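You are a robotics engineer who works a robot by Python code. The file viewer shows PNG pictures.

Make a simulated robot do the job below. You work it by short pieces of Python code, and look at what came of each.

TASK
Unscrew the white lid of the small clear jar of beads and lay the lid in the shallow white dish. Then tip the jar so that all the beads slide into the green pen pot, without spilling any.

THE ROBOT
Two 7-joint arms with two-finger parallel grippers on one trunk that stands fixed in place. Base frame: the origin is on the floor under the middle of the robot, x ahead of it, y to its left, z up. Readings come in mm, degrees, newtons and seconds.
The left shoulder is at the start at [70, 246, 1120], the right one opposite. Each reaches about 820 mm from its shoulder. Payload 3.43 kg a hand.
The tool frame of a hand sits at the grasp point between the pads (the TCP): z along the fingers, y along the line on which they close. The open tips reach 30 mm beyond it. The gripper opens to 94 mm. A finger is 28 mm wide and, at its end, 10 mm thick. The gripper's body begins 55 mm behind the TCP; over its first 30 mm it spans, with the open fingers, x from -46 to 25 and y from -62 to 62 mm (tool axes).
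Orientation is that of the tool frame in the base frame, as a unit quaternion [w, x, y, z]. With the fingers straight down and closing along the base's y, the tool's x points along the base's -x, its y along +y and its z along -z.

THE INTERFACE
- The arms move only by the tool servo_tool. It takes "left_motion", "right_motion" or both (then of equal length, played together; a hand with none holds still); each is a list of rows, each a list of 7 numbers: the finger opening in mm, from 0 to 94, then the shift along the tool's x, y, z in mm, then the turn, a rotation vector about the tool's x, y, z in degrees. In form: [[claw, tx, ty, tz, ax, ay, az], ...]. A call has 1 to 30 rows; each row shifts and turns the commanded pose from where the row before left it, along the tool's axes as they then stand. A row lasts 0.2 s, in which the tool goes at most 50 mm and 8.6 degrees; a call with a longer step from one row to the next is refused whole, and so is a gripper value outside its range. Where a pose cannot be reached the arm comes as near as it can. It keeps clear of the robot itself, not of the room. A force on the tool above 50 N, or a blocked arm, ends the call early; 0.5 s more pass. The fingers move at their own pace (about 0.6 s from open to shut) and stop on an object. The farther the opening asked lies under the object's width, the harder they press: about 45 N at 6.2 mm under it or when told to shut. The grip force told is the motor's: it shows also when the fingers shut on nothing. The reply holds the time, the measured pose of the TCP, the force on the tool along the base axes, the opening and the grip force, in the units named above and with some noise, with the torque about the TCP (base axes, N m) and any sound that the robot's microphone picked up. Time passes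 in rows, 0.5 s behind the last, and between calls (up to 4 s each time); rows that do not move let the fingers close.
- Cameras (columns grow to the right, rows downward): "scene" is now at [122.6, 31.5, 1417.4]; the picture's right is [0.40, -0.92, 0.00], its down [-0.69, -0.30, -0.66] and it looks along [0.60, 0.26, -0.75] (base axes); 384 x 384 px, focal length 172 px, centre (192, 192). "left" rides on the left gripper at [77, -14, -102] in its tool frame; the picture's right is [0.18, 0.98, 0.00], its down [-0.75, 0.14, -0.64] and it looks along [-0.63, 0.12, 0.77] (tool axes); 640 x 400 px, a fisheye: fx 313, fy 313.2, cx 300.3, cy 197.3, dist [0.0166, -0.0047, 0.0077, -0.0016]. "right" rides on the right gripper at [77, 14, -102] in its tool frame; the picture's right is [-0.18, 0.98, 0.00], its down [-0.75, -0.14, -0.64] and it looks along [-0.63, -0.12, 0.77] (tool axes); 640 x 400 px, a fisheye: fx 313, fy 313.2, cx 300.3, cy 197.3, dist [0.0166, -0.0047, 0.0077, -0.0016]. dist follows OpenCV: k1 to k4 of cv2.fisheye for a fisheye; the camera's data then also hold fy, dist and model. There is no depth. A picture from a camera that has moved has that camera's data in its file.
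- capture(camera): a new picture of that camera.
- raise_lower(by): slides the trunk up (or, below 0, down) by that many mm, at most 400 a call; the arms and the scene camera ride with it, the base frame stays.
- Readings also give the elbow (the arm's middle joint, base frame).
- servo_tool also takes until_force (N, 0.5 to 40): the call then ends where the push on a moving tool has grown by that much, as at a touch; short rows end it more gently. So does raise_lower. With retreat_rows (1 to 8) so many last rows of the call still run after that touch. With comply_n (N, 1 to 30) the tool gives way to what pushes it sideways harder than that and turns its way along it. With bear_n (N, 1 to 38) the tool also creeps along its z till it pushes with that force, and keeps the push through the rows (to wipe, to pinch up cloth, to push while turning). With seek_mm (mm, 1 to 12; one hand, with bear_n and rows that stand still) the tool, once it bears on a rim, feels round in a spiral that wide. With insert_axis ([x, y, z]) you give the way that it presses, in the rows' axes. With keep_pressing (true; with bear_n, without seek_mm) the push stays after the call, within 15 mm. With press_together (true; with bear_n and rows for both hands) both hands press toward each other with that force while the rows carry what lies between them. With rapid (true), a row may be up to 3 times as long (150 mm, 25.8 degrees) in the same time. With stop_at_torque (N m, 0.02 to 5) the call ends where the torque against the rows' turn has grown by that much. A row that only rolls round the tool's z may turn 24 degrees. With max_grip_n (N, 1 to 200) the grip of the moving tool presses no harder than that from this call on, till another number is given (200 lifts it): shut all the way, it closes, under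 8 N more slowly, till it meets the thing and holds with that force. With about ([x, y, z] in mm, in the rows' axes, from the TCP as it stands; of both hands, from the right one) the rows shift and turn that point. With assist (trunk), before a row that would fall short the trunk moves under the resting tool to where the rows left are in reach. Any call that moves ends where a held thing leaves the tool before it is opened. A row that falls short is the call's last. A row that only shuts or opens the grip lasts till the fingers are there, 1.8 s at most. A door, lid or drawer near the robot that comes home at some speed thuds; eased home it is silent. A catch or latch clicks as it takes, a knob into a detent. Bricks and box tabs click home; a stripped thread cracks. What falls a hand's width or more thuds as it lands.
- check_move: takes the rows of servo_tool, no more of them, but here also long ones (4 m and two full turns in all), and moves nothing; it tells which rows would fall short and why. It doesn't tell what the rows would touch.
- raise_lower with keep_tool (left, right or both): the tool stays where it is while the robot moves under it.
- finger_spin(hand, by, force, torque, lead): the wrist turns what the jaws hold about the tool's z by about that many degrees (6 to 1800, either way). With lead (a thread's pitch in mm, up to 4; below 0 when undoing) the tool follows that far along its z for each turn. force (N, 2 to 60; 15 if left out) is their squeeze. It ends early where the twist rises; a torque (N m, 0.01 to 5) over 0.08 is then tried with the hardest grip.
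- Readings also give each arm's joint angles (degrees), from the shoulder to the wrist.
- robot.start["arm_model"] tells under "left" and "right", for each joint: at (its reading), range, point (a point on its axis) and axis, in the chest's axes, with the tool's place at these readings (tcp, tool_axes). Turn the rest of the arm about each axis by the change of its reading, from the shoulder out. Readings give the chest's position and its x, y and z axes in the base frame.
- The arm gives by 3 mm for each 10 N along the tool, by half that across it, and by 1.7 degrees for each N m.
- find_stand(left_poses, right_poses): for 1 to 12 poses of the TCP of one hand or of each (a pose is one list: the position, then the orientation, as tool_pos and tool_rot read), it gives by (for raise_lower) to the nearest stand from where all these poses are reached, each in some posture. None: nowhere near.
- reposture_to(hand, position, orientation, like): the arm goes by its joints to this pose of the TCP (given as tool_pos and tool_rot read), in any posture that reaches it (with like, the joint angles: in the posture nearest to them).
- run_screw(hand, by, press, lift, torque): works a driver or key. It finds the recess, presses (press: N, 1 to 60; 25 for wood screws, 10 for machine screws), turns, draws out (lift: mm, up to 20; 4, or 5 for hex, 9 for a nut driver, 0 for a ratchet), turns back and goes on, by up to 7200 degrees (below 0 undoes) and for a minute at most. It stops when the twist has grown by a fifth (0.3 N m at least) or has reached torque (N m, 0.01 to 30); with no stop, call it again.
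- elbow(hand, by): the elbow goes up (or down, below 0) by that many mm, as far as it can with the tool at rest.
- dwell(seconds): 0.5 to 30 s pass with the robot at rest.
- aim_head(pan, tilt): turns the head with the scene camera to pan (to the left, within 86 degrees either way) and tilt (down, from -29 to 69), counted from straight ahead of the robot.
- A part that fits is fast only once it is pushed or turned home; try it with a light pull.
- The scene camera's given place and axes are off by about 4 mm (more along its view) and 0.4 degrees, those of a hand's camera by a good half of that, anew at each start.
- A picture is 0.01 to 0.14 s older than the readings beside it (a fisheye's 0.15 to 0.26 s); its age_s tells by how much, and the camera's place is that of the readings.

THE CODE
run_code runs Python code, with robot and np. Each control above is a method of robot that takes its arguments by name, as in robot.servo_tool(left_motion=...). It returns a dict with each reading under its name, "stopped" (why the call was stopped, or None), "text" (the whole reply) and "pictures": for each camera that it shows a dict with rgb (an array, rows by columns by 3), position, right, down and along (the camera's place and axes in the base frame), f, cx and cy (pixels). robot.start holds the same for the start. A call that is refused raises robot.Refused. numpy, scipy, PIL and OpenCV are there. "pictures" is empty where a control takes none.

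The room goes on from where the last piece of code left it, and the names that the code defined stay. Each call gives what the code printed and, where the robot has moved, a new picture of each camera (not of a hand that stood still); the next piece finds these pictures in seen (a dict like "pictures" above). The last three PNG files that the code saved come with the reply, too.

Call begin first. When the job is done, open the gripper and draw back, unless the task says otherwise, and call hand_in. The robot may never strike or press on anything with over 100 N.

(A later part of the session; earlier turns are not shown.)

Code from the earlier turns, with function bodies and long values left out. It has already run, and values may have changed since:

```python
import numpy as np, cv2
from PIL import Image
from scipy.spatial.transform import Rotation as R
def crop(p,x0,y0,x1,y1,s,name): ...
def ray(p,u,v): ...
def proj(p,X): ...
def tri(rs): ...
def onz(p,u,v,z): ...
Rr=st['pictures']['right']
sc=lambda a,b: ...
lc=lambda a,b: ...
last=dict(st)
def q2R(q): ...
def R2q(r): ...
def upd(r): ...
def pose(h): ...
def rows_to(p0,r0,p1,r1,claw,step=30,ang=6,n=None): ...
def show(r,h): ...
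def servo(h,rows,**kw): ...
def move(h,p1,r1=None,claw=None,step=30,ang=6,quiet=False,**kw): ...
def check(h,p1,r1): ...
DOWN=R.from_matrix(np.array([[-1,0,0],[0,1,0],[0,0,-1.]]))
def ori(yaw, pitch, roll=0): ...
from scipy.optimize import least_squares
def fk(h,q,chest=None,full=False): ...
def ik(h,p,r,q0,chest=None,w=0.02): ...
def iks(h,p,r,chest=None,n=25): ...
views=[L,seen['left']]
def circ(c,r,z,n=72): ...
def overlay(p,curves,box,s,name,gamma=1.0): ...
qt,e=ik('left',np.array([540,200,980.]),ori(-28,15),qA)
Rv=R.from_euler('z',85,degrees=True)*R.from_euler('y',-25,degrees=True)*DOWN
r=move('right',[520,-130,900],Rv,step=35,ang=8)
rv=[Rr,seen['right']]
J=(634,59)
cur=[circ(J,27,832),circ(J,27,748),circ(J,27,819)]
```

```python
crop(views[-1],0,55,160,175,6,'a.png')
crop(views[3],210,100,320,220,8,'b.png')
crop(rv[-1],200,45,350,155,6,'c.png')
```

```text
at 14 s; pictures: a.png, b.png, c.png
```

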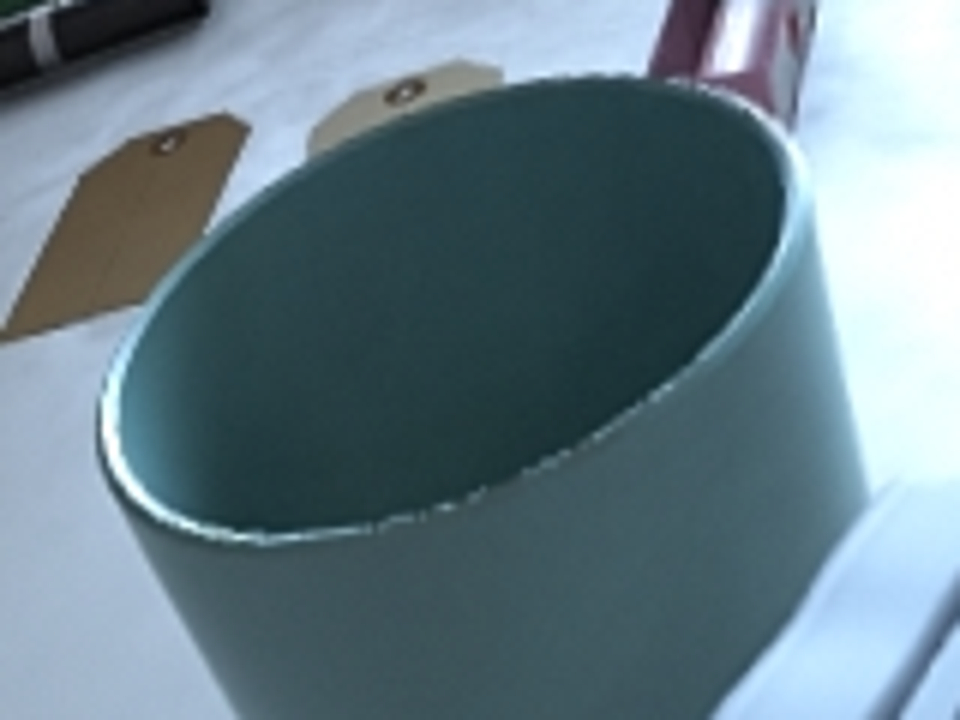

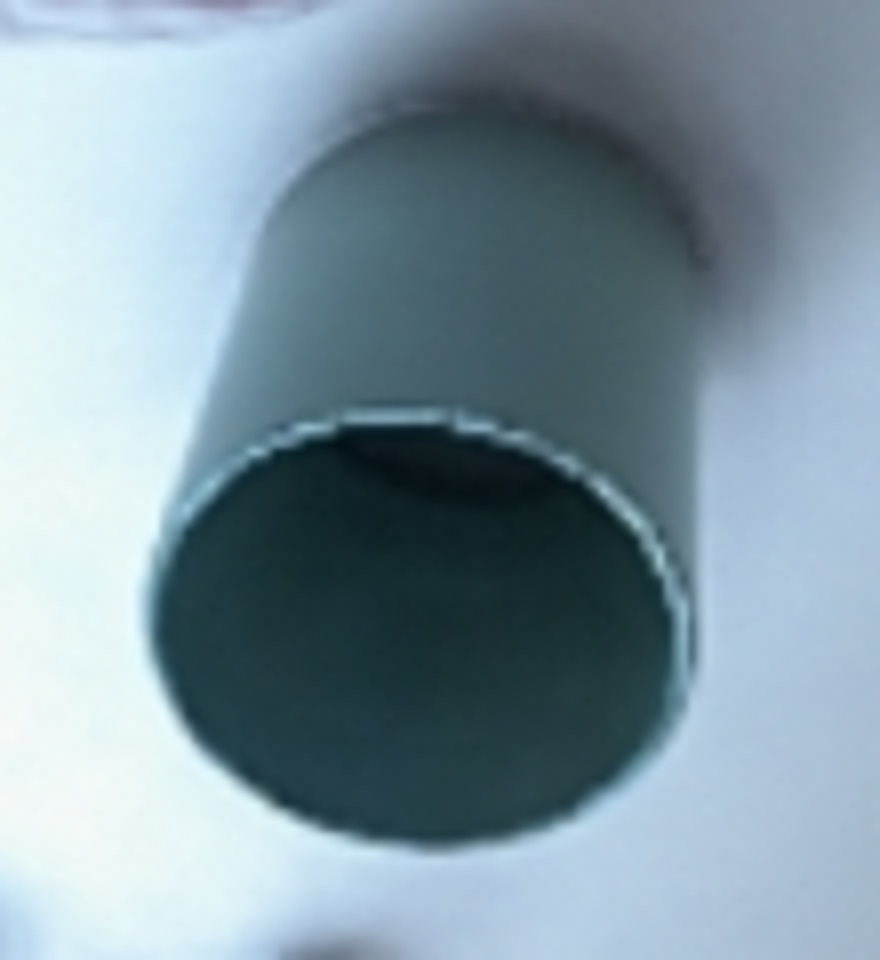

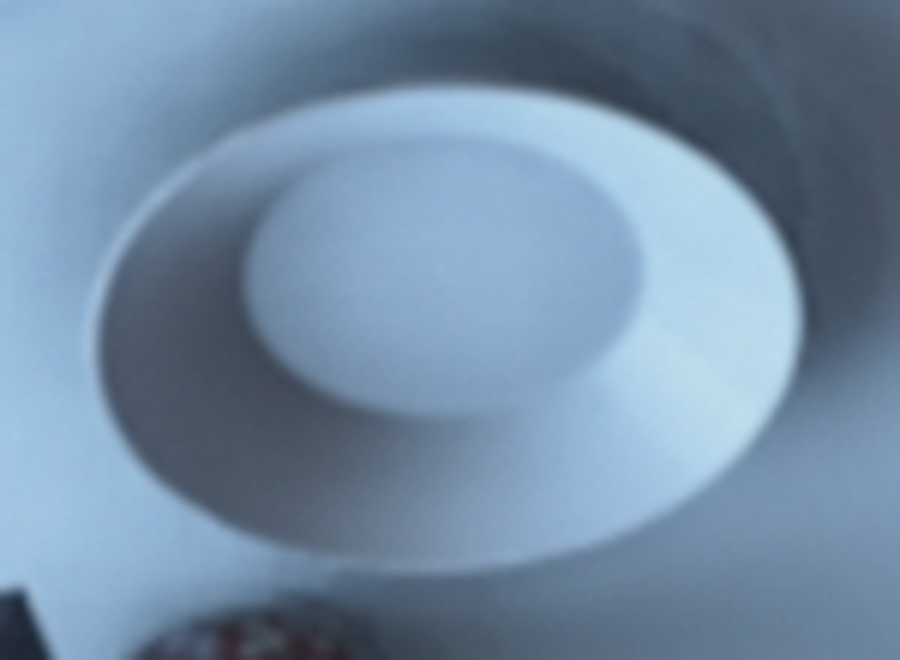

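```python
def px(pts,x0,y0,s): return np.array(pts,float)/s+[x0-.5,y0-.5]
obs=[
('left',views[5],'lid',px([(245,185),(270,130),(330,95),(400,82),(480,83),(580,105),(775,265),(760,305),(700,342),(600,356),(500,348),(400,320),(320,278),(265,230)],220,50,7)),
('left',views[5],'lidb',px([(240,290),(280,360),(350,408),(450,442),(550,452),(650,440),(720,405)],220,50,7)),
('left',views[4],'lid',px([(340,260),(360,215),(420,178),(500,170),(600,192),(680,255),(722,340),(715,400),(680,450),(600,473),(500,455),(420,410),(360,340)],280,130,8)),
('left',views[2],'lid',px([(222,520),(270,450),(340,415),(420,405),(500,420),(580,470),(630,540),(638,610)],190,80,6)),
('right',rv[1],'lid',px([(178,615),(220,578),(350,555),(470,577),(522,620),(470,668),(350,688),(230,668)],190,130,7)),
('left',views[1],'pot',px([(213,620),(240,530),(320,450),(420,412),(520,406),(620,435),(230,700),(320,770),(430,793),(540,775),(640,715)],280,100,6)),
('left',views[5],'pot',px([(98,430),(145,302),(210,230),(310,160),(450,100),(600,73),(720,88),(790,135),(810,190),(775,290),(690,375),(560,462),(420,522),(270,548),(160,525)],0,55,6)),
('left',views[3],'pot',px([(140,610),(170,520),(260,445),(400,408),(540,435),(640,510),(693,620),(685,710),(610,800),(440,853),(280,810),(180,730)],210,100,8)),
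('left',views[3],'potb',px([(275,205),(350,130),(460,103),(580,125),(670,195)],210,100,8)),
('left',views[1],'potb',px([(195,255),(260,170),(340,125),(430,108),(510,130)],280,100,6)),
('right',rv[1],'potb',px([(520,465),(580,447),(650,442),(720,452),(775,480)],190,130,7)),
('right',rv[1],'dish',px([(85,330),(130,215),(250,122),(450,82),(650,120),(770,220),(804,320),(750,445),(620,535),(430,576),(250,540),(130,455)],200,45,6)),
('right',rv[1],'dishb',px([(243,275),(290,182),(440,134),(580,170),(644,265),(590,365),(440,417),(300,378)],200,45,6)),
('left',views[0],'dish',px([(200,80),(280,115),(328,220),(300,320),(215,364),(130,325),(87,210),(120,115)],60,0,5)),
('left',views[0],'dishb',px([(220,138),(275,165),(297,225),(275,280),(230,297),(180,275),(157,210),(175,158)],60,0,5)),
('right',rv[0],'dish',np.array([(321,114),(354,84),(387.5,114),(354,144)],float)),
]
def adj(p,d):
    M=np.c_[p['right'],p['down'],p['along']]
    q=dict(p); q['position']=p['position']+M@d[:3]
    M2=M@R.from_rotvec(np.radians(d[3:])).as_matrix()
    q['right'],q['down'],q['along']=M2.T; return q
def shapes(x):
    return dict(lid=(x[0:2],x[2],x[3]),lidb=(x[0:2],x[2],x[4]),pot=(x[5:7],x[7],x[8]),potb=(x[5:7],x[7]-1,x[9]),dish=(x[10:12],x[12],x[13]),dishb=(x[10:12],x[14],x[15]))
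def res(x):
    sh=shapes(x);out=[]
    for h,p,n,uv in obs:
        q=adj(p,x[16:22] if h=='left' else x[22:28]); c,r_,z=sh[n]
        C=proj(q,circ(c,r_,z,721))
        for a in uv:
            i=np.argmin(((C[:-1]-a)**2).sum(1)); t=C[i+1]-C[i]; t/=np.linalg.norm(t)
            out.append((a-C[i])@[t[1],-t[0]])
    pr=np.array([2.5]*3+[.3]*3)
    return np.r_[np.array(out)/0.7,x[16:22]/pr,x[22:28]/pr]
x0=np.r_[634,62,28,828,816,636,210,39,842,748,558,-39,52,765,30,751,np.zeros(12)]
s=least_squares(res,x0,diff_step=None,x_scale=1.0,loss='soft_l1')
print(shapes(s.x));print(np.round(s.x[16:],2).tolist(),np.std(s.fun))
cal={'left':s.x[16:22],'right':s.x[22:28]}
```

```text
{'lid': (array([639.3,  60. ]), np.float64(27.987867599115887), np.float64(826.9277132160843)), 'lidb': (array([639.3,  60. ]), np.float64(27.987867599115887), np.float64(815.0763519574888)), 'pot': (array([638.4, 210.1]), np.float64(39.32402017735978), np.float64(841.3846809952327)), 'potb': (array([638.4, 210.1]), np.float64(38.32402017735978), np.float64(743.5848678981873)), 'dish': (array([560.5, -39.9]), np.float64(53.92984520491467), np.float64(766.47994079599)), 'dishb': (array([560.5, -39.9]), np.float64(31.203827704687143), np.float64(750.5474836343849))}
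[3.3, 0.2, -0.72, -0.0, -0.24, 0.03, -1.39, 1.32, 0.07, -0.07, -0.22, 0.16] 0.6180885205183116
at 14 s; pictures: none, as the robot has not moved
```

```python
J=np.array([639.3,60.]);POT=np.array([638.4,210.1]);DISH=np.array([560.5,-39.9])
Rg=ori(-28,12); hd=np.array([np.cos(np.radians(-28)),np.sin(np.radians(-28))])
r=move('left',np.r_[J-65*hd,815],Rg,step=20)
r=move('left',np.r_[J-55*hd,794],Rg,step=8,until_force=6)
print(last['left_joint angles'],last['chest position'])
```

```text
left t 15.0 pos [582.7  91.  816.4] z [0.864, -0.46, -0.205] x [0.18, -0.099, 0.979] F [-0.5, 0.0, 0.2] M [0.03, 0.0, 0.0] w 94.0 g 0.2 stop None
left t 16.5 pos [589.4  85.3 794.1] z [0.864, -0.456, -0.212] x [0.189, -0.096, 0.977] F [0.4, -0.2, 0.2] M [-0.03, 0.02, 0.0] w 94.0 g 0.0 stop None
[54.8, 43.0, 85.6, 96.0, -55.8, 38.6, 105.9] [-0.5, -0.5, 1120.6]
at 16 s; pictures: scene, left
```

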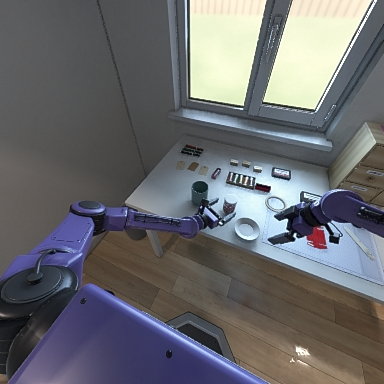

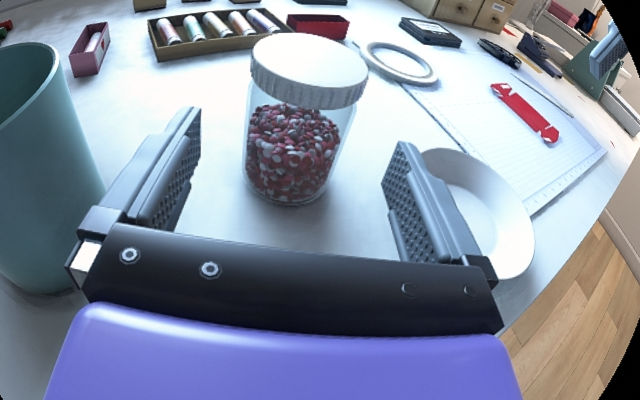

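```python
views.append(seen['left'])
cur=[circ(J,28,827),circ(J,27,745),circ(J,28,815)]
overlay(adj(views[-1],cal['left']),cur,(220,20,400,220),5,'a.png',1.0)
Rv2=R.from_euler('z',75,degrees=True)*R.from_euler('y',-42,degrees=True)*DOWN
print(check('right',[510,-130,880],Rv2))
r=move('right',[510,-130,880],Rv2,step=35,ang=8)
```

```text
every row is in reach
right t 17.7 pos [ 510.  -130.6  880. ] z [0.173, 0.648, -0.741] x [-0.192, -0.716, -0.671] F [0.1, 0.3, 0.1] M [0.03, -0.01, 0.01] w 94.1 g 0.1 stop None
at 18 s; pictures: scene, right, a.png
```

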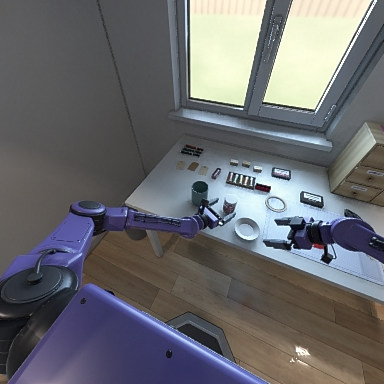

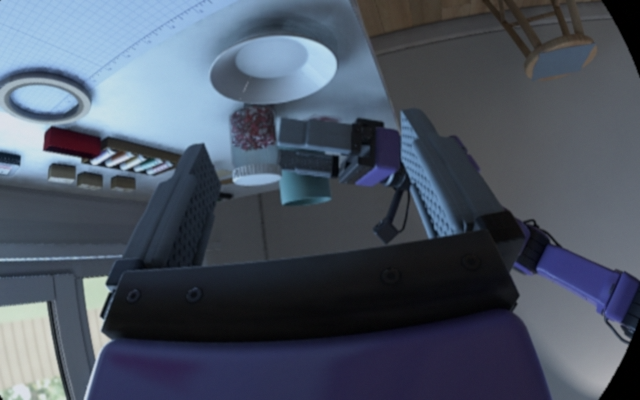

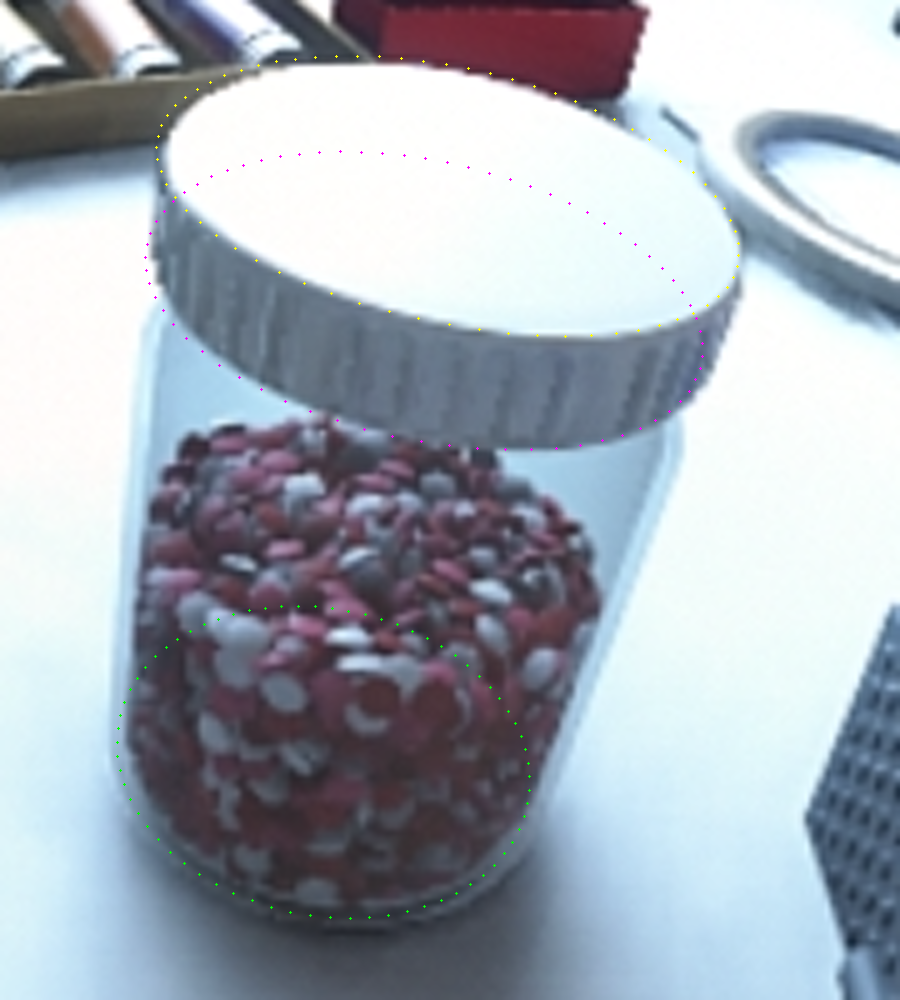

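```python
rv.append(seen['right'])
def tl(h,pts):
    p,r_=pose(h); return p+r_.apply(np.array(pts,float))
def line(a,b,n=20): return np.linspace(np.array(a,float),np.array(b,float),n)
cur=[tl('left',line([0,0,30],[0,0,-190],23)),tl('left',line([77,-14,-102],[0,-14,-102],9)),tl('left',np.r_[line([-46,62,-55],[25,62,-55]),line([-46,62,-85],[25,62,-85])]),circ(J,28.5,745),circ(J,28,827),tl('left',line([-14,57,0],[14,57,0]))]
overlay(adj(rv[-1],cal['right']),cur,(210,80,440,260),5,'a.png',0.7)
Image.open('a.png').rotate(180).save('a.png')
```

```text
at 18 s; pictures: a.png
```

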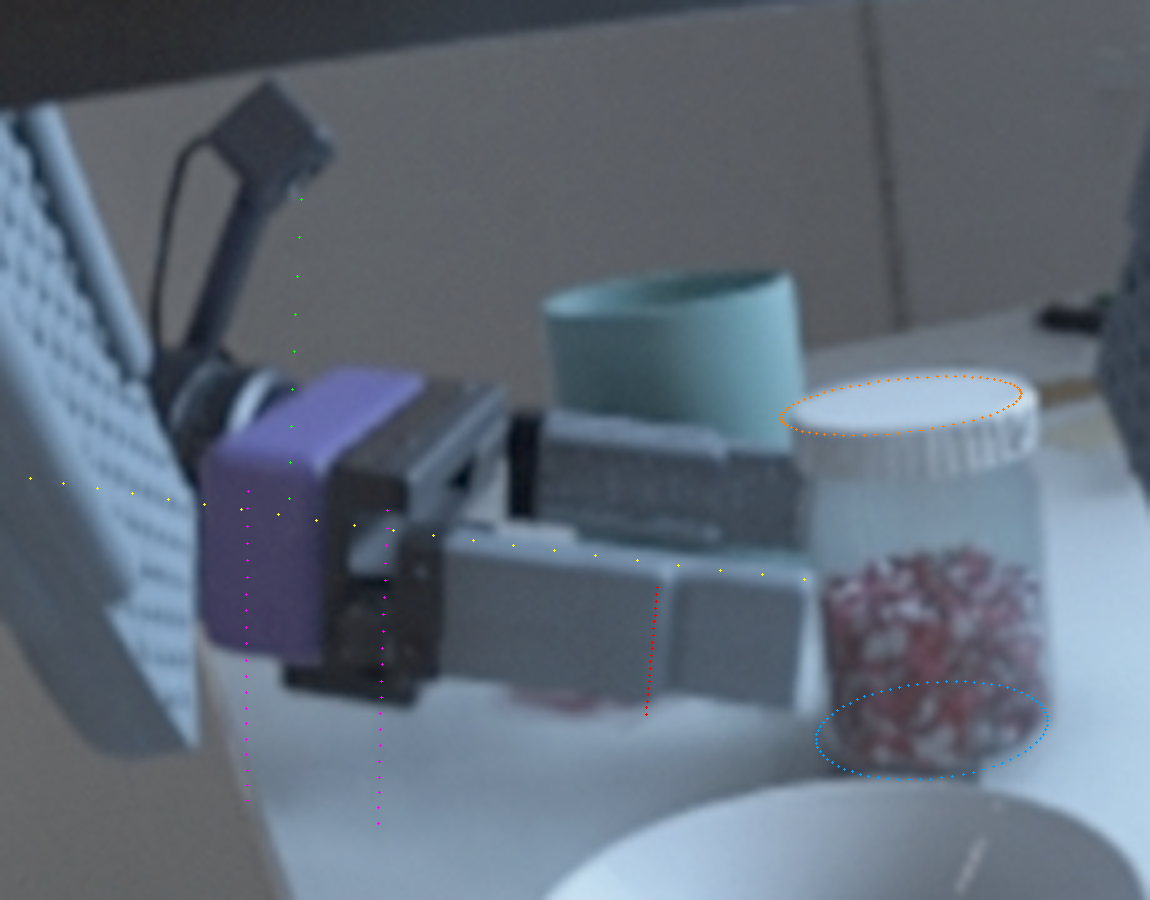

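```python
r=move('left',np.r_[J-6*hd,790],Rg,step=8,until_force=5)
p,ro=pose('left');print('jar in tool',ro.inv().apply(np.r_[J,789]-p))
```

```text
left t 20.2 pos [635.7  64.3 791.7] z [0.864, -0.46, -0.205] x [0.18, -0.099, 0.979] F [-0.2, -0.1, -1.0] M [0.01, 0.0, 0.02] w 94.0 g 0.1 stop None
jar in tool [-1.6  2.1  5.6]
at 20 s; pictures: scene, left
```

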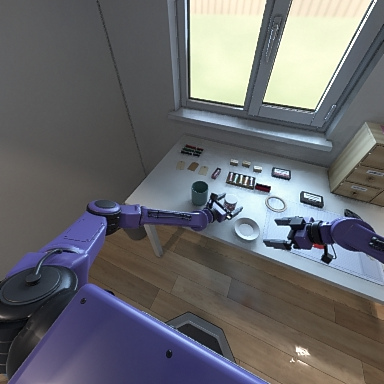

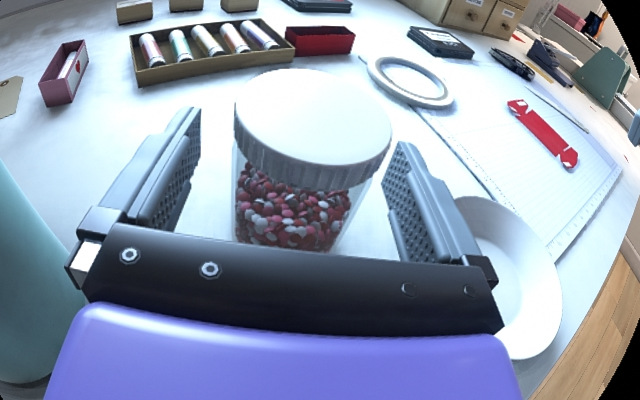

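```python
def settle(t=0.5): return upd(robot.dwell(seconds=t))
r=settle();show(r,'left')
r=move('left',np.r_[J-6*hd,789.5],Rg,step=8)
r=settle();show(r,'left')
r=servo('left',[[66,0,0,0,0,0,0]]);show(r,'left')
r=servo('left',[[0,0,0,0,0,0,0]]+[[0,0,0,0,0,0,0]]*3,max_grip_n=20);show(r,'left')
robot.capture(camera='right')
```

```text
left t 20.7 pos [635.8  64.3 791.8] z [0.864, -0.46, -0.205] x [0.18, -0.099, 0.979] F [-0.6, 0.1, 0.2] M [-0.04, 0.04, 0.0] w 94.0 g 0.1 stop None
left t 21.6 pos [634.   62.5 789. ] z [0.864, -0.458, -0.212] x [0.189, -0.095, 0.977] F [0.4, 0.2, 0.4] M [-0.02, 0.0, -0.01] w 94.0 g 0.0 stop None
left t 22.1 pos [634.1  62.5 789.1] z [0.862, -0.46, -0.213] x [0.191, -0.095, 0.977] F [0.3, -0.1, -0.3] M [0.02, -0.01, 0.01] w 94.0 g 0.1 stop None
left t 22.6 pos [634.3  62.6 788.9] z [0.864, -0.458, -0.212] x [0.189, -0.095, 0.977] F [0.3, 0.3, 0.3] M [0.03, -0.02, 0.0] w 66.0 g 0.0 stop None
left t 24.0 pos [633.6  62.  788.8] z [0.868, -0.45, -0.211] x [0.189, -0.094, 0.978] F [-0.1, 0.2, 0.0] M [0.01, 0.0, 0.02] w 60.4 g 16.7 stop None
at 24 s; pictures: scene, left
```

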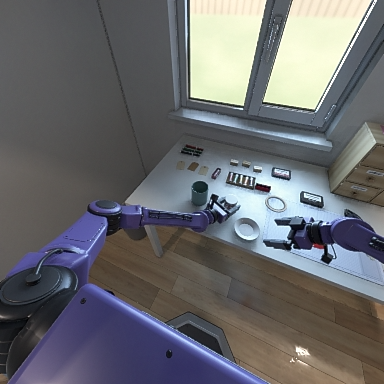

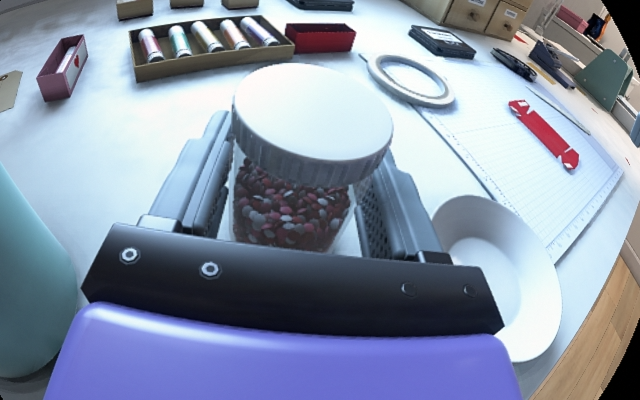

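```python
r=servo('left',[[0,0,0,0,0,0,0]]*4,max_grip_n=45);show(r,'left')
r=settle(1.0);show(r,'left')
pL,rL=pose('left')
Rg0=rL; pL0=pL.copy()
up_t=rL.inv().apply([0,0,1.]); lid_t=rL.inv().apply(np.r_[J,827]-pL); print(up_t.round(3).tolist(),lid_t)
pg=robot.capture(camera='left')['pictures']['left']
overlay(adj(pg,cal['left']),[circ(J,28,827),circ(J,28,815)],(210,40,420,220),5,'a.png')
r=move('left',pL+[0,0,30],rL,step=8)
r=settle(1.5);show(r,'left')
```

```text
left t 24.9 pos [633.7  62.  788.8] z [0.862, -0.46, -0.21] x [0.188, -0.095, 0.978] F [-0.2, -0.1, 1.2] M [0.0, 0.02, -0.01] w 59.8 g 43.4 stop None
left t 25.9 pos [633.7  62.1 788.8] z [0.862, -0.46, -0.212] x [0.189, -0.095, 0.977] F [-0.6, 0.0, 1.5] M [0.01, 0.02, -0.01] w 59.8 g 42.5 stop None
[0.977, 0.005, -0.212] [38.6 -0.6 -2.3]
left t 27.2 pos [634.5  61.5 819.5] z [0.862, -0.46, -0.213] x [0.191, -0.095, 0.977] F [0.2, 0.1, -1.1] M [-0.02, 0.02, 0.02] w 59.8 g 42.6 stop None
left t 28.7 pos [634.6  61.7 819.5] z [0.862, -0.46, -0.213] x [0.191, -0.095, 0.977] F [0.4, 0.1, -0.6] M [0.02, 0.03, 0.01] w 59.8 g 42.9 stop None
at 29 s; pictures: scene, left, a.png
```

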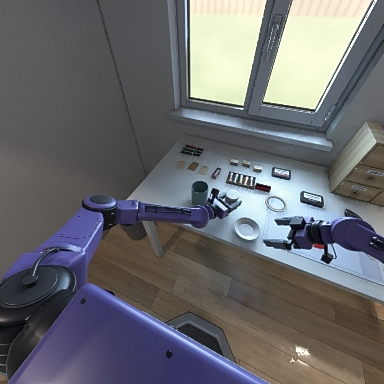

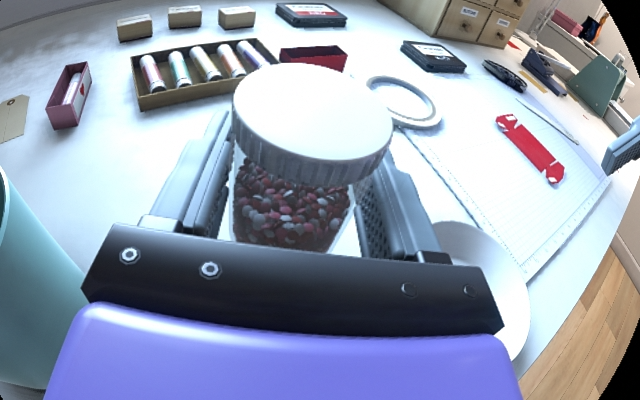

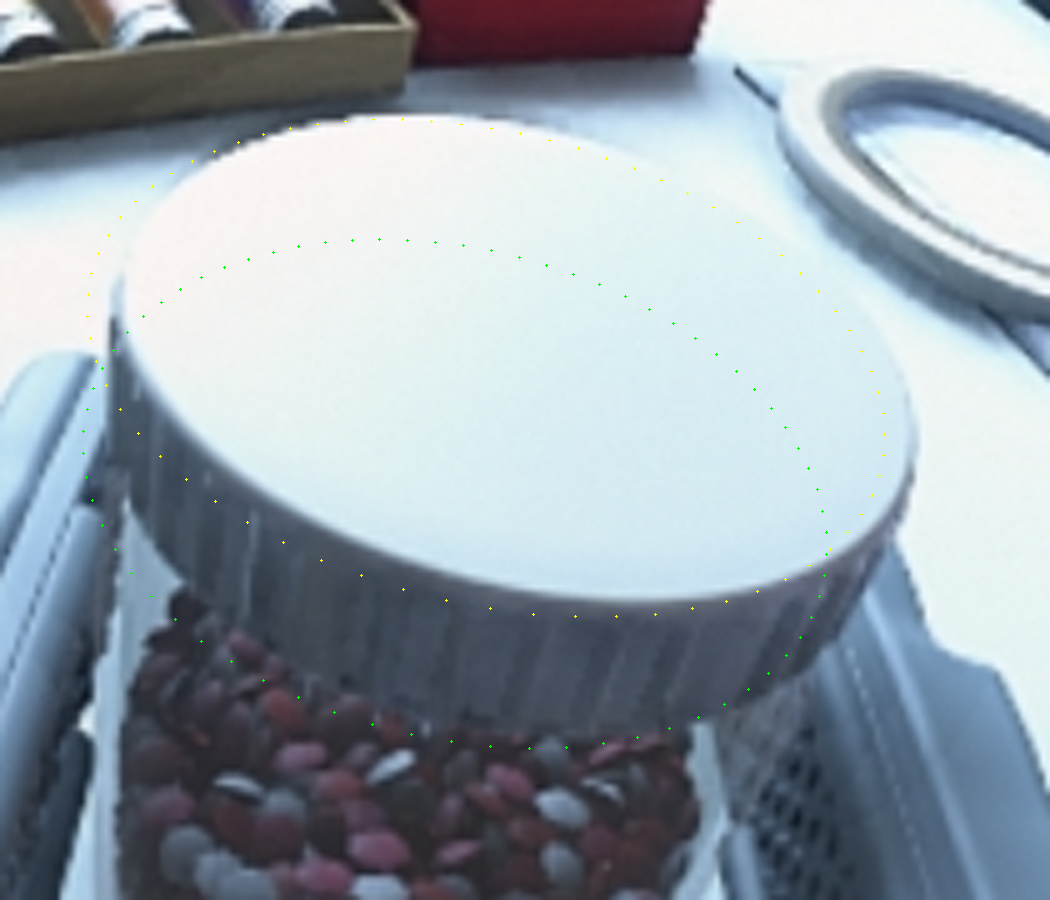

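```python
lid_t=np.array([38.8,0.5,-1.8])
def Rz(a): return R.from_euler('z',a,degrees=True)
Rw=Rz(-12)*Rg0
W=np.array([545,75.])
pw=np.r_[W,827]-Rw.apply(lid_t)
r=move('left',pw+[0,0,28],Rw,step=15,ang=3)
r=move('left',pw+[0,0,6],Rw,step=8,ang=3)
r=settle(1.0);show(r,'left')
r=move('left',pw+[0,0,-3],Rw,step=1,ang=3,until_force=2.5)
r=settle(1.0);show(r,'left');print(last['left_joint angles'],last['chest position'])
```

```text
left t 30.7 pos [538.6  79.1 816. ] z [0.752, -0.623, -0.214] x [0.164, -0.138, 0.977] F [-0.5, 0.1, -0.3] M [-0.02, -0.02, 0.04] w 59.8 g 42.7 stop None
left t 31.9 pos [541.3  79.1 795.3] z [0.746, -0.633, -0.208] x [0.162, -0.131, 0.978] F [-0.8, 0.7, -1.0] M [0.0, 0.01, -0.02] w 59.8 g 42.2 stop None
left t 32.9 pos [541.4  78.9 794.9] z [0.746, -0.633, -0.208] x [0.162, -0.131, 0.978] F [0.2, -0.4, -0.9] M [-0.01, 0.0, 0.01] w 59.8 g 42.7 stop None
left t 35.2 pos [540.4  80.  789.4] z [0.751, -0.627, -0.209] x [0.164, -0.13, 0.978] F [0.3, -0.4, 0.8] M [-0.04, 0.01, -0.01] w 59.8 g 43.2 stop stopped in row 9 (left hand): the force on the tool changed by as much as was asked; the commanded pose now lies on the row's line, as far along as the tool got
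left t 36.2 pos [540.4  80.  789.4] z [0.751, -0.627, -0.209] x [0.164, -0.13, 0.978] F [1.2, 0.2, 0.8] M [-0.01, -0.01, 0.02] w 59.8 g 43.2 stop None
[50.4, 49.3, 87.4, 101.9, -70.1, 27.5, 118.8] [0.8, 1.0, 1120.9]
at 36 s; pictures: scene, left
```

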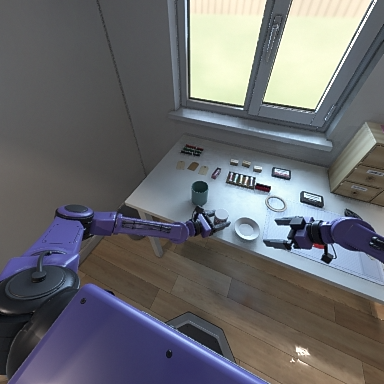

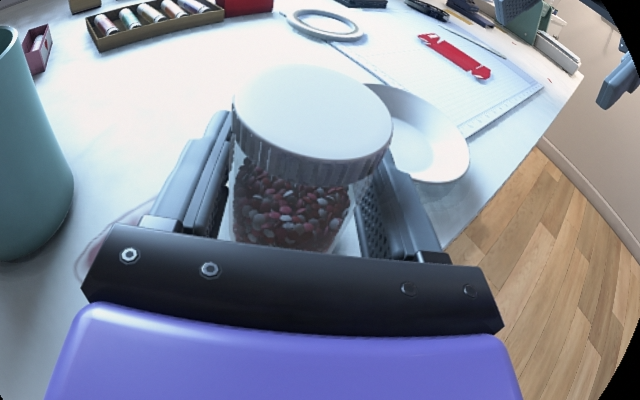

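```python
pL,rL=pose('left'); LID=pL+rL.apply(lid_t); print(LID, rL.apply(up_t).round(3).tolist())
def Rd(a): return Rz(a)*DOWN
r=move('right',[520,-60,930],Rd(95),step=30,ang=7)
print(check('right',np.r_[LID[:2],900],Rd(95)))
r=move('right',np.r_[LID[:2],900],Rd(95),claw=76,step=20,ang=7)
r=settle();show(r,'right');show(r,'left');print(last['right_joint angles'],last['chest position'])
print(check('right',np.r_[LID[:2],846],Rd(185)))
```

```text
[545.1  75.7 827.7] [-0.002, 0.002, 1.0]
right t 38.2 pos [521.4 -59.9 932.1] z [0.004, -0.001, -1.0] x [0.081, -0.997, 0.002] F [0.5, -0.3, -0.1] M [-0.02, 0.03, -0.02] w 94.1 g 0.2 stop None
every row is in reach
right t 40.3 pos [542.5  74.5 897.2] z [-0.004, 0.001, -1.0] x [0.089, -0.996, -0.002] F [0.3, -0.4, -0.2] M [-0.01, -0.01, -0.03] w 75.8 g 0.0 stop None
right t 40.8 pos [542.5  74.7 897.1] z [-0.002, 0.004, -1.0] x [0.089, -0.996, -0.004] F [0.3, -0.1, 0.5] M [0.03, 0.03, 0.04] w 75.8 g 0.1 stop None
left t 40.8 pos [540.2  80.4 789.4] z [0.751, -0.627, -0.209] x [0.164, -0.13, 0.978] F [0.7, 0.3, 0.6] M [0.03, 0.01, -0.01] w 59.8 g 42.8 stop None
[104.9, -7.5, 59.4, 59.0, -34.3, -85.0, -13.2] [0.8, 1.2, 1121.3]
every row is in reach
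at 41 s; pictures: scene, right
```

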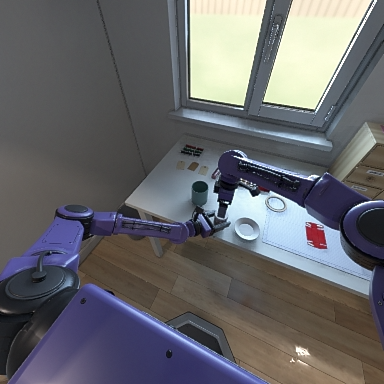

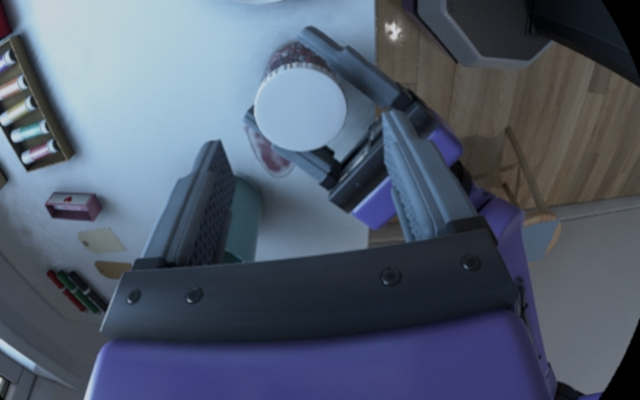

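```python
r=move('right',np.r_[LID[:2],866],Rd(95),step=10)
r=settle();show(r,'right')
r=move('right',np.r_[LID[:2],864],Rd(95),step=10)
r=settle();show(r,'right');show(r,'left')
pr=robot.capture(camera='right')['pictures']['right']; pl=robot.capture(camera='left')['pictures']['left']
overlay(adj(pr,cal['right']),[circ(LID,28,LID[2]),circ(LID,28,LID[2]-12)],(220,60,400,220),5,'a.png')
tips=np.r_[tl('right',line([-14,38,30],[14,38,30])),tl('right',line([-14,-38,30],[14,-38,30]))]
overlay(adj(pl,cal['left']),[circ(LID,28,LID[2]),tips],(160,0,480,220),3,'b.png')
```

```text
right t 42.2 pos [547.2  75.7 869.2] z [-0.001, -0.004, -1.0] x [0.089, -0.996, 0.004] F [0.4, 0.6, 0.5] M [-0.01, -0.01, -0.02] w 75.8 g 0.1 stop None
right t 42.7 pos [547.2  75.7 869. ] z [-0.001, -0.004, -1.0] x [0.089, -0.996, 0.004] F [-0.7, 1.2, 0.8] M [0.01, -0.01, 0.02] w 75.8 g 0.0 stop None
right t 43.5 pos [544.3  76.1 863.3] z [-0.001, -0.004, -1.0] x [0.086, -0.996, 0.004] F [0.4, -0.4, 0.2] M [-0.01, 0.03, -0.03] w 75.8 g 0.0 stop None
right t 44.0 pos [544.5  76.1 862.8] z [-0.001, -0.004, -1.0] x [0.086, -0.996, 0.004] F [-0.3, 0.2, -0.2] M [-0.02, 0.0, 0.04] w 75.8 g 0.0 stop None
left t 44.0 pos [540.2  80.4 789.4] z [0.751, -0.627, -0.208] x [0.163, -0.129, 0.978] F [-0.1, 0.8, 0.0] M [0.0, 0.0, 0.0] w 59.7 g 42.7 stop None
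at 44 s; pictures: scene, right, a.png, b.png
```

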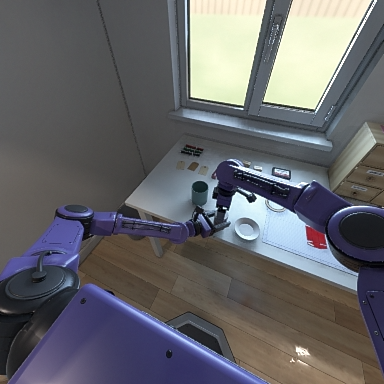

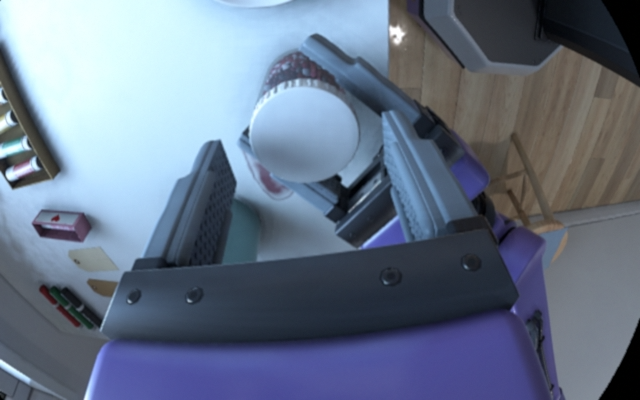

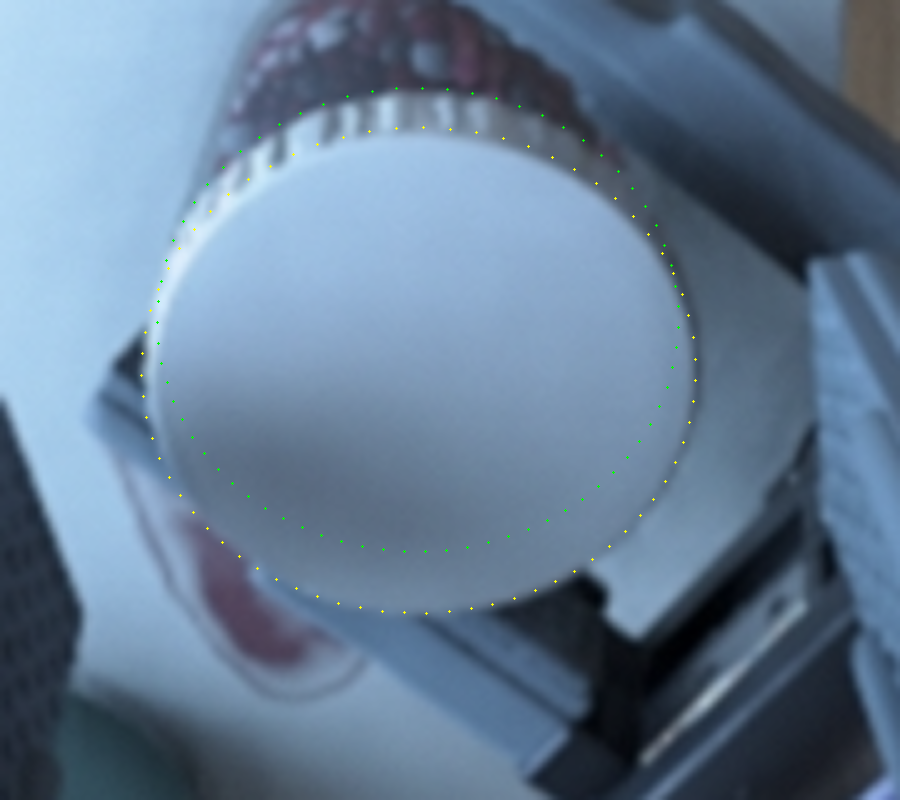

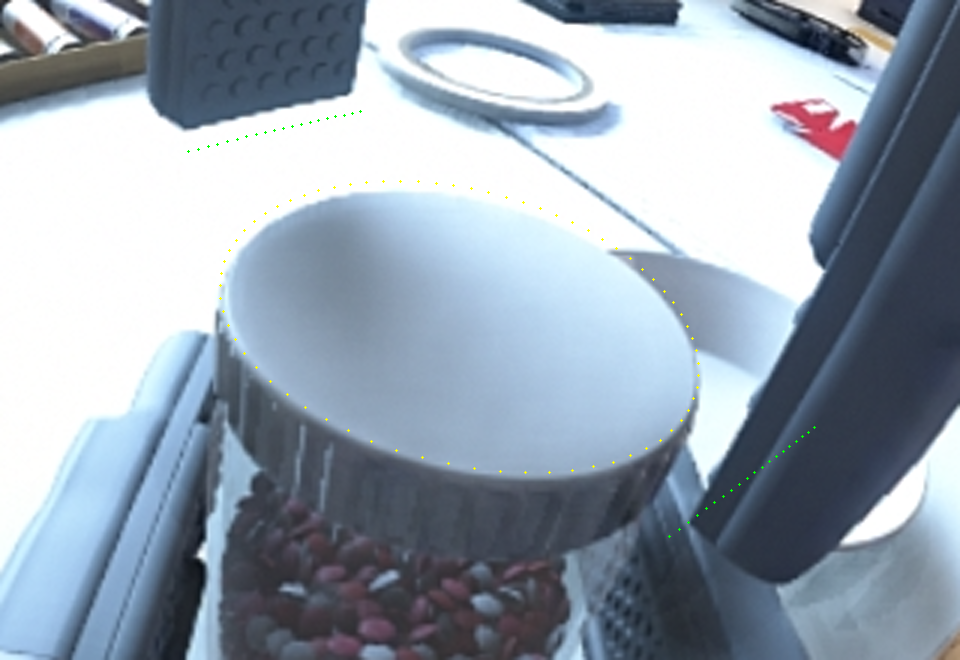

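```python
r=move('right',np.r_[LID[:2],845.5],Rd(95),claw=68,step=3,until_force=4)
r=settle();show(r,'right');show(r,'left')
pl=robot.capture(camera='left')['pictures']['left']
tips=np.r_[tl('right',line([-14,34,30],[14,34,30])),tl('right',line([-14,-34,30],[14,-34,30]))]
overlay(adj(pl,cal['left']),[circ(LID,28,LID[2]),tips,circ(LID,28,LID[2]-12)],(160,0,480,260),3,'b.png')
```

```text
right t 45.9 pos [545.1  75.8 846. ] z [0.003, 0.006, -1.0] x [0.088, -0.996, -0.006] F [0.3, -0.3, 0.4] M [0.05, 0.02, 0.01] w 67.9 g 0.1 stop None
right t 46.4 pos [545.1  76.  846.1] z [0.003, 0.006, -1.0] x [0.088, -0.996, -0.006] F [1.1, -0.4, 0.7] M [-0.04, 0.01, -0.01] w 67.9 g 0.0 stop None
left t 46.4 pos [540.2  80.4 789.4] z [0.751, -0.627, -0.208] x [0.163, -0.129, 0.978] F [0.4, 0.1, 0.7] M [0.0, 0.01, 0.02] w 59.7 g 42.7 stop None
at 46 s; pictures: scene, right, b.png
```

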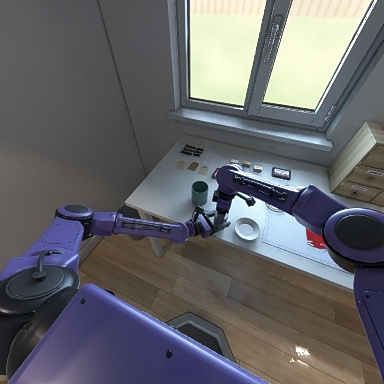

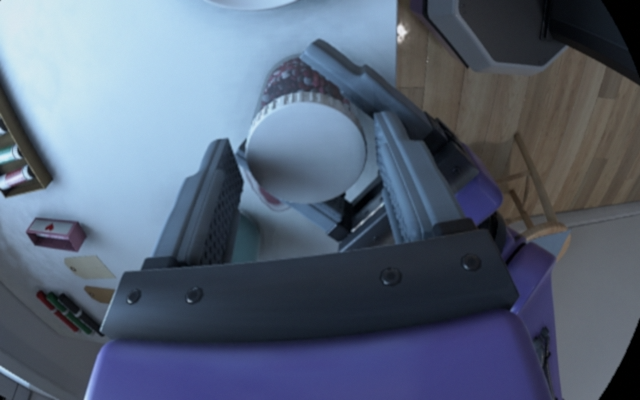

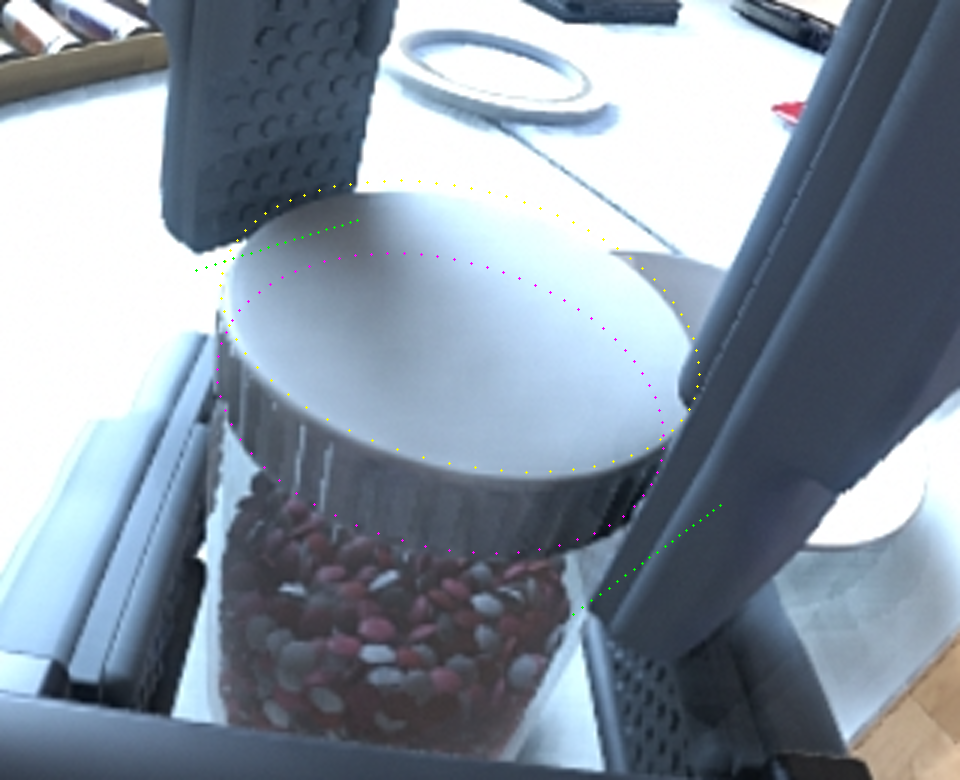

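```python
r=servo('right',[[68,0,0,1.5,0,0,0]])
r=servo('right',[[0,0,0,0,0,0,0]]*4,max_grip_n=15);show(r,'right');show(r,'left')
r=servo('right',[[0,0,0,0,0,0,0]]*4,max_grip_n=45)
r=settle(1.0);show(r,'right');show(r,'left')
Image.fromarray(robot.capture(camera='left')['pictures']['left']['rgb']).save('b.png')
```

```text
right t 48.9 pos [545.   75.7 844.7] z [-0.0, 0.006, -1.0] x [0.088, -0.996, -0.006] F [-1.0, -1.5, 0.5] M [-0.03, 0.01, 0.01] w 56.9 g 13.0 stop None
left t 48.9 pos [540.4  80.5 789.4] z [0.752, -0.626, -0.208] x [0.164, -0.128, 0.978] F [0.2, 0.5, 0.0] M [0.01, 0.03, 0.0] w 59.7 g 42.6 stop None
right t 50.8 pos [544.9  75.7 844.7] z [-0.0, 0.006, -1.0] x [0.088, -0.996, -0.006] F [0.4, -0.1, 0.0] M [0.0, -0.02, -0.01] w 56.3 g 44.6 stop None
left t 50.8 pos [540.4  80.5 789.4] z [0.752, -0.626, -0.208] x [0.164, -0.128, 0.978] F [0.6, 0.3, 0.6] M [-0.04, 0.01, 0.04] w 59.7 g 42.9 stop None
at 51 s; pictures: scene, right, b.png
```

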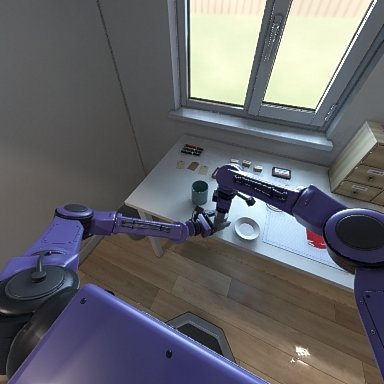

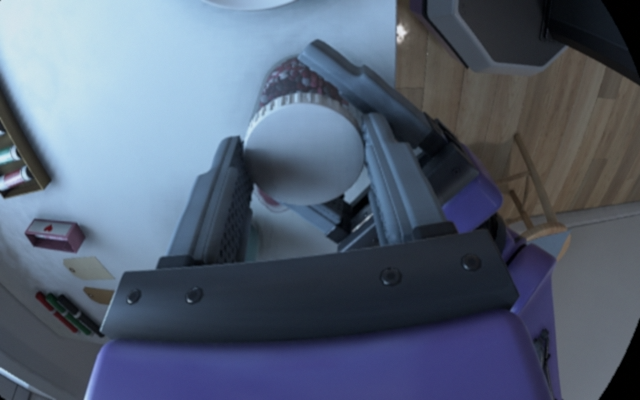

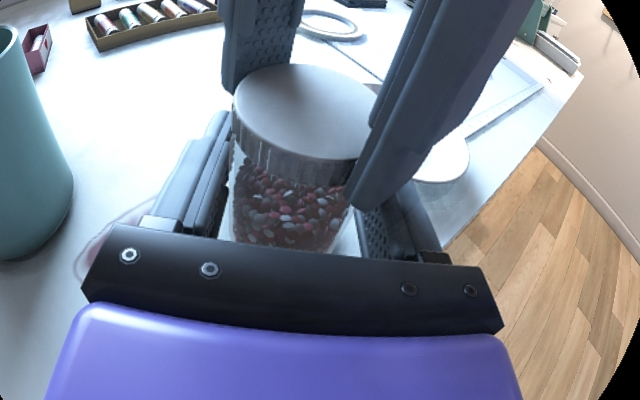

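```python
def yawR():
    x=pose('right')[1].apply([1,0,0]); return (np.degrees(np.arctan2(x[1],x[0]))-180)%360
def brief(r):
    print('yaw %.1f'%yawR(),'pR',np.array(last['right_tool_pos']),'FR',last['right_contact_force'],'MR',last['right_moment'],'w',last['right_width'],'| FL',last['left_contact_force'],'ML',last['left_moment'],r['stopped'],[l for l in r['text'].split('\n') if 'sound' in l or 'heard' in l])
before=robot.capture(camera='left')['pictures']['left']
for k in range(4):
    r=servo('right',[[0,0,0,-3*2.5/360,0,0,-2.5]]*3);brief(r)
after=robot.capture(camera='left')['pictures']['left']
Image.fromarray(np.hstack([cv2.resize(p['rgb'][40:270,200:430],None,fx=3,fy=3,interpolation=cv2.INTER_CUBIC) for p in (before,after)])).save('b.png')
```

```text
yaw 101.0 pR [545.8  76.2 843.5] FR [1.8, -1.0, 0.0] MR [-0.06, 0.0, -0.79] w 56.3 | FL [-2.1, 0.6, 3.1] ML [0.05, -0.1, 0.73] None []
yaw 108.4 pR [545.4  76.2 843.6] FR [2.9, 1.4, 0.0] MR [-0.01, 0.0, -0.7] w 56.3 | FL [-2.3, 0.3, 2.9] ML [0.1, -0.21, 0.69] None []
yaw 116.4 pR [545.3  76.3 843.7] FR [2.7, -1.8, 0.4] MR [-0.08, 0.06, -0.46] w 56.3 | FL [-3.7, -0.1, 2.2] ML [0.05, -0.14, 0.44] None []
yaw 124.6 pR [544.6  75.9 845.2] FR [0.8, -1.4, -0.1] MR [-0.01, 0.02, -0.21] w 56.3 | FL [-2.1, 1.0, 1.3] ML [0.04, -0.09, 0.15] None []
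at 55 s; pictures: scene, right, b.png
```

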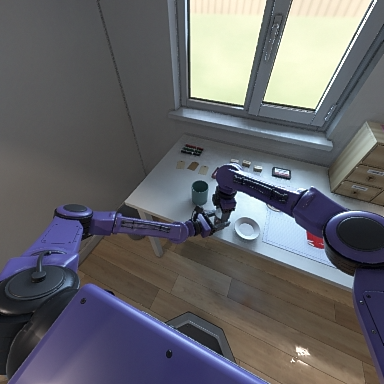

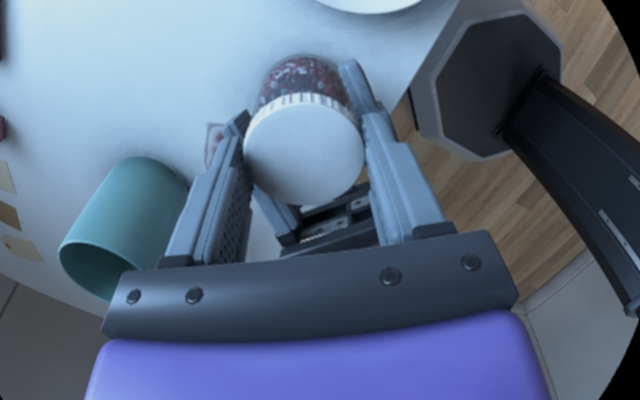

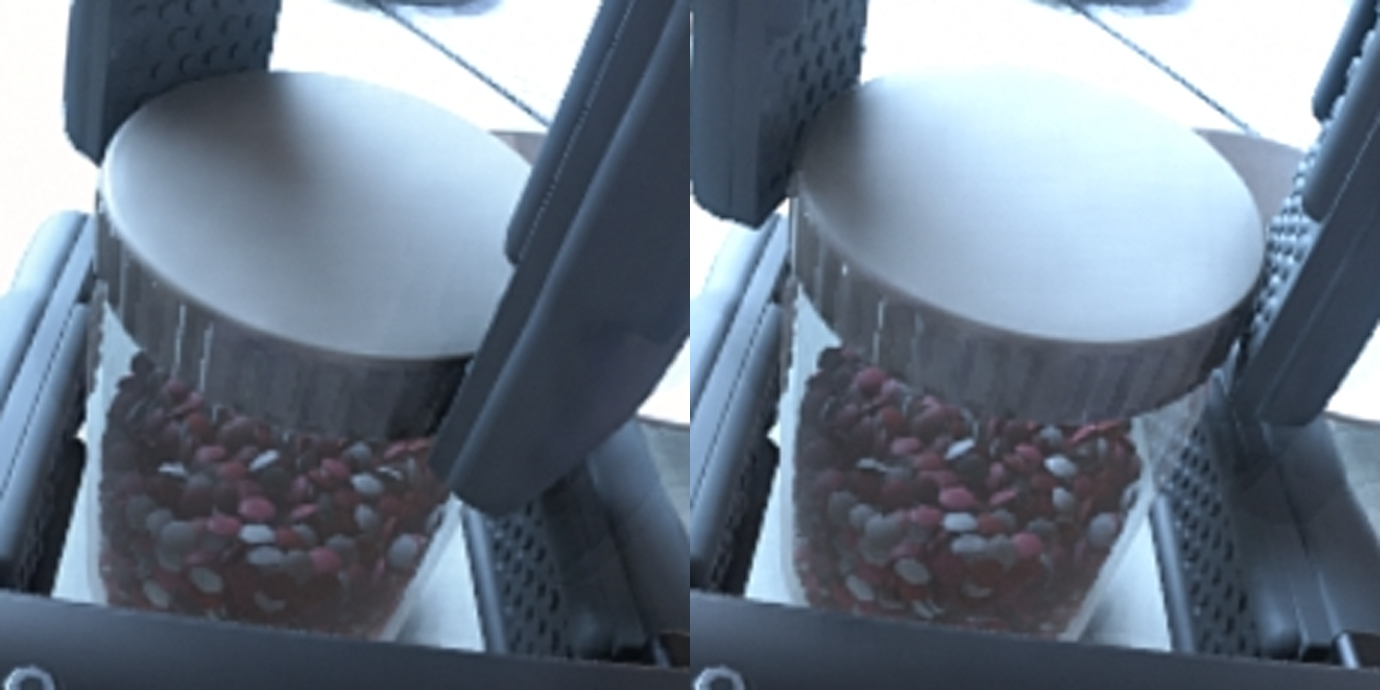

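```python
for k in range(3):
    r=servo('right',[[0,0,0,-3*5/360,0,0,-5]]*4);brief(r)
Image.fromarray(robot.capture(camera='left')['pictures']['left']['rgb']).save('b.png')
print(last['right_joint angles'])
```

```text
yaw 144.8 pR [544.8  75.5 845.4] FR [0.6, -1.6, 1.3] MR [-0.07, 0.03, -0.06] w 56.3 | FL [-1.1, 2.5, 0.1] ML [0.07, -0.11, 0.04] None []
yaw 165.1 pR [545.   75.6 844.8] FR [1.3, -0.5, 2.8] MR [-0.1, 0.18, -0.06] w 56.3 | FL [-1.6, 2.1, 0.9] ML [0.12, -0.16, 0.04] None []
yaw 184.9 pR [545.3  75.7 845.1] FR [2.6, -2.0, 1.0] MR [-0.12, 0.05, -0.07] w 56.3 | FL [-1.5, 2.6, -0.5] ML [0.04, -0.08, 0.08] None []
[92.1, -6.1, 69.3, 55.6, -50.3, -88.4, -99.5]
at 59 s; pictures: scene, right, b.png
```

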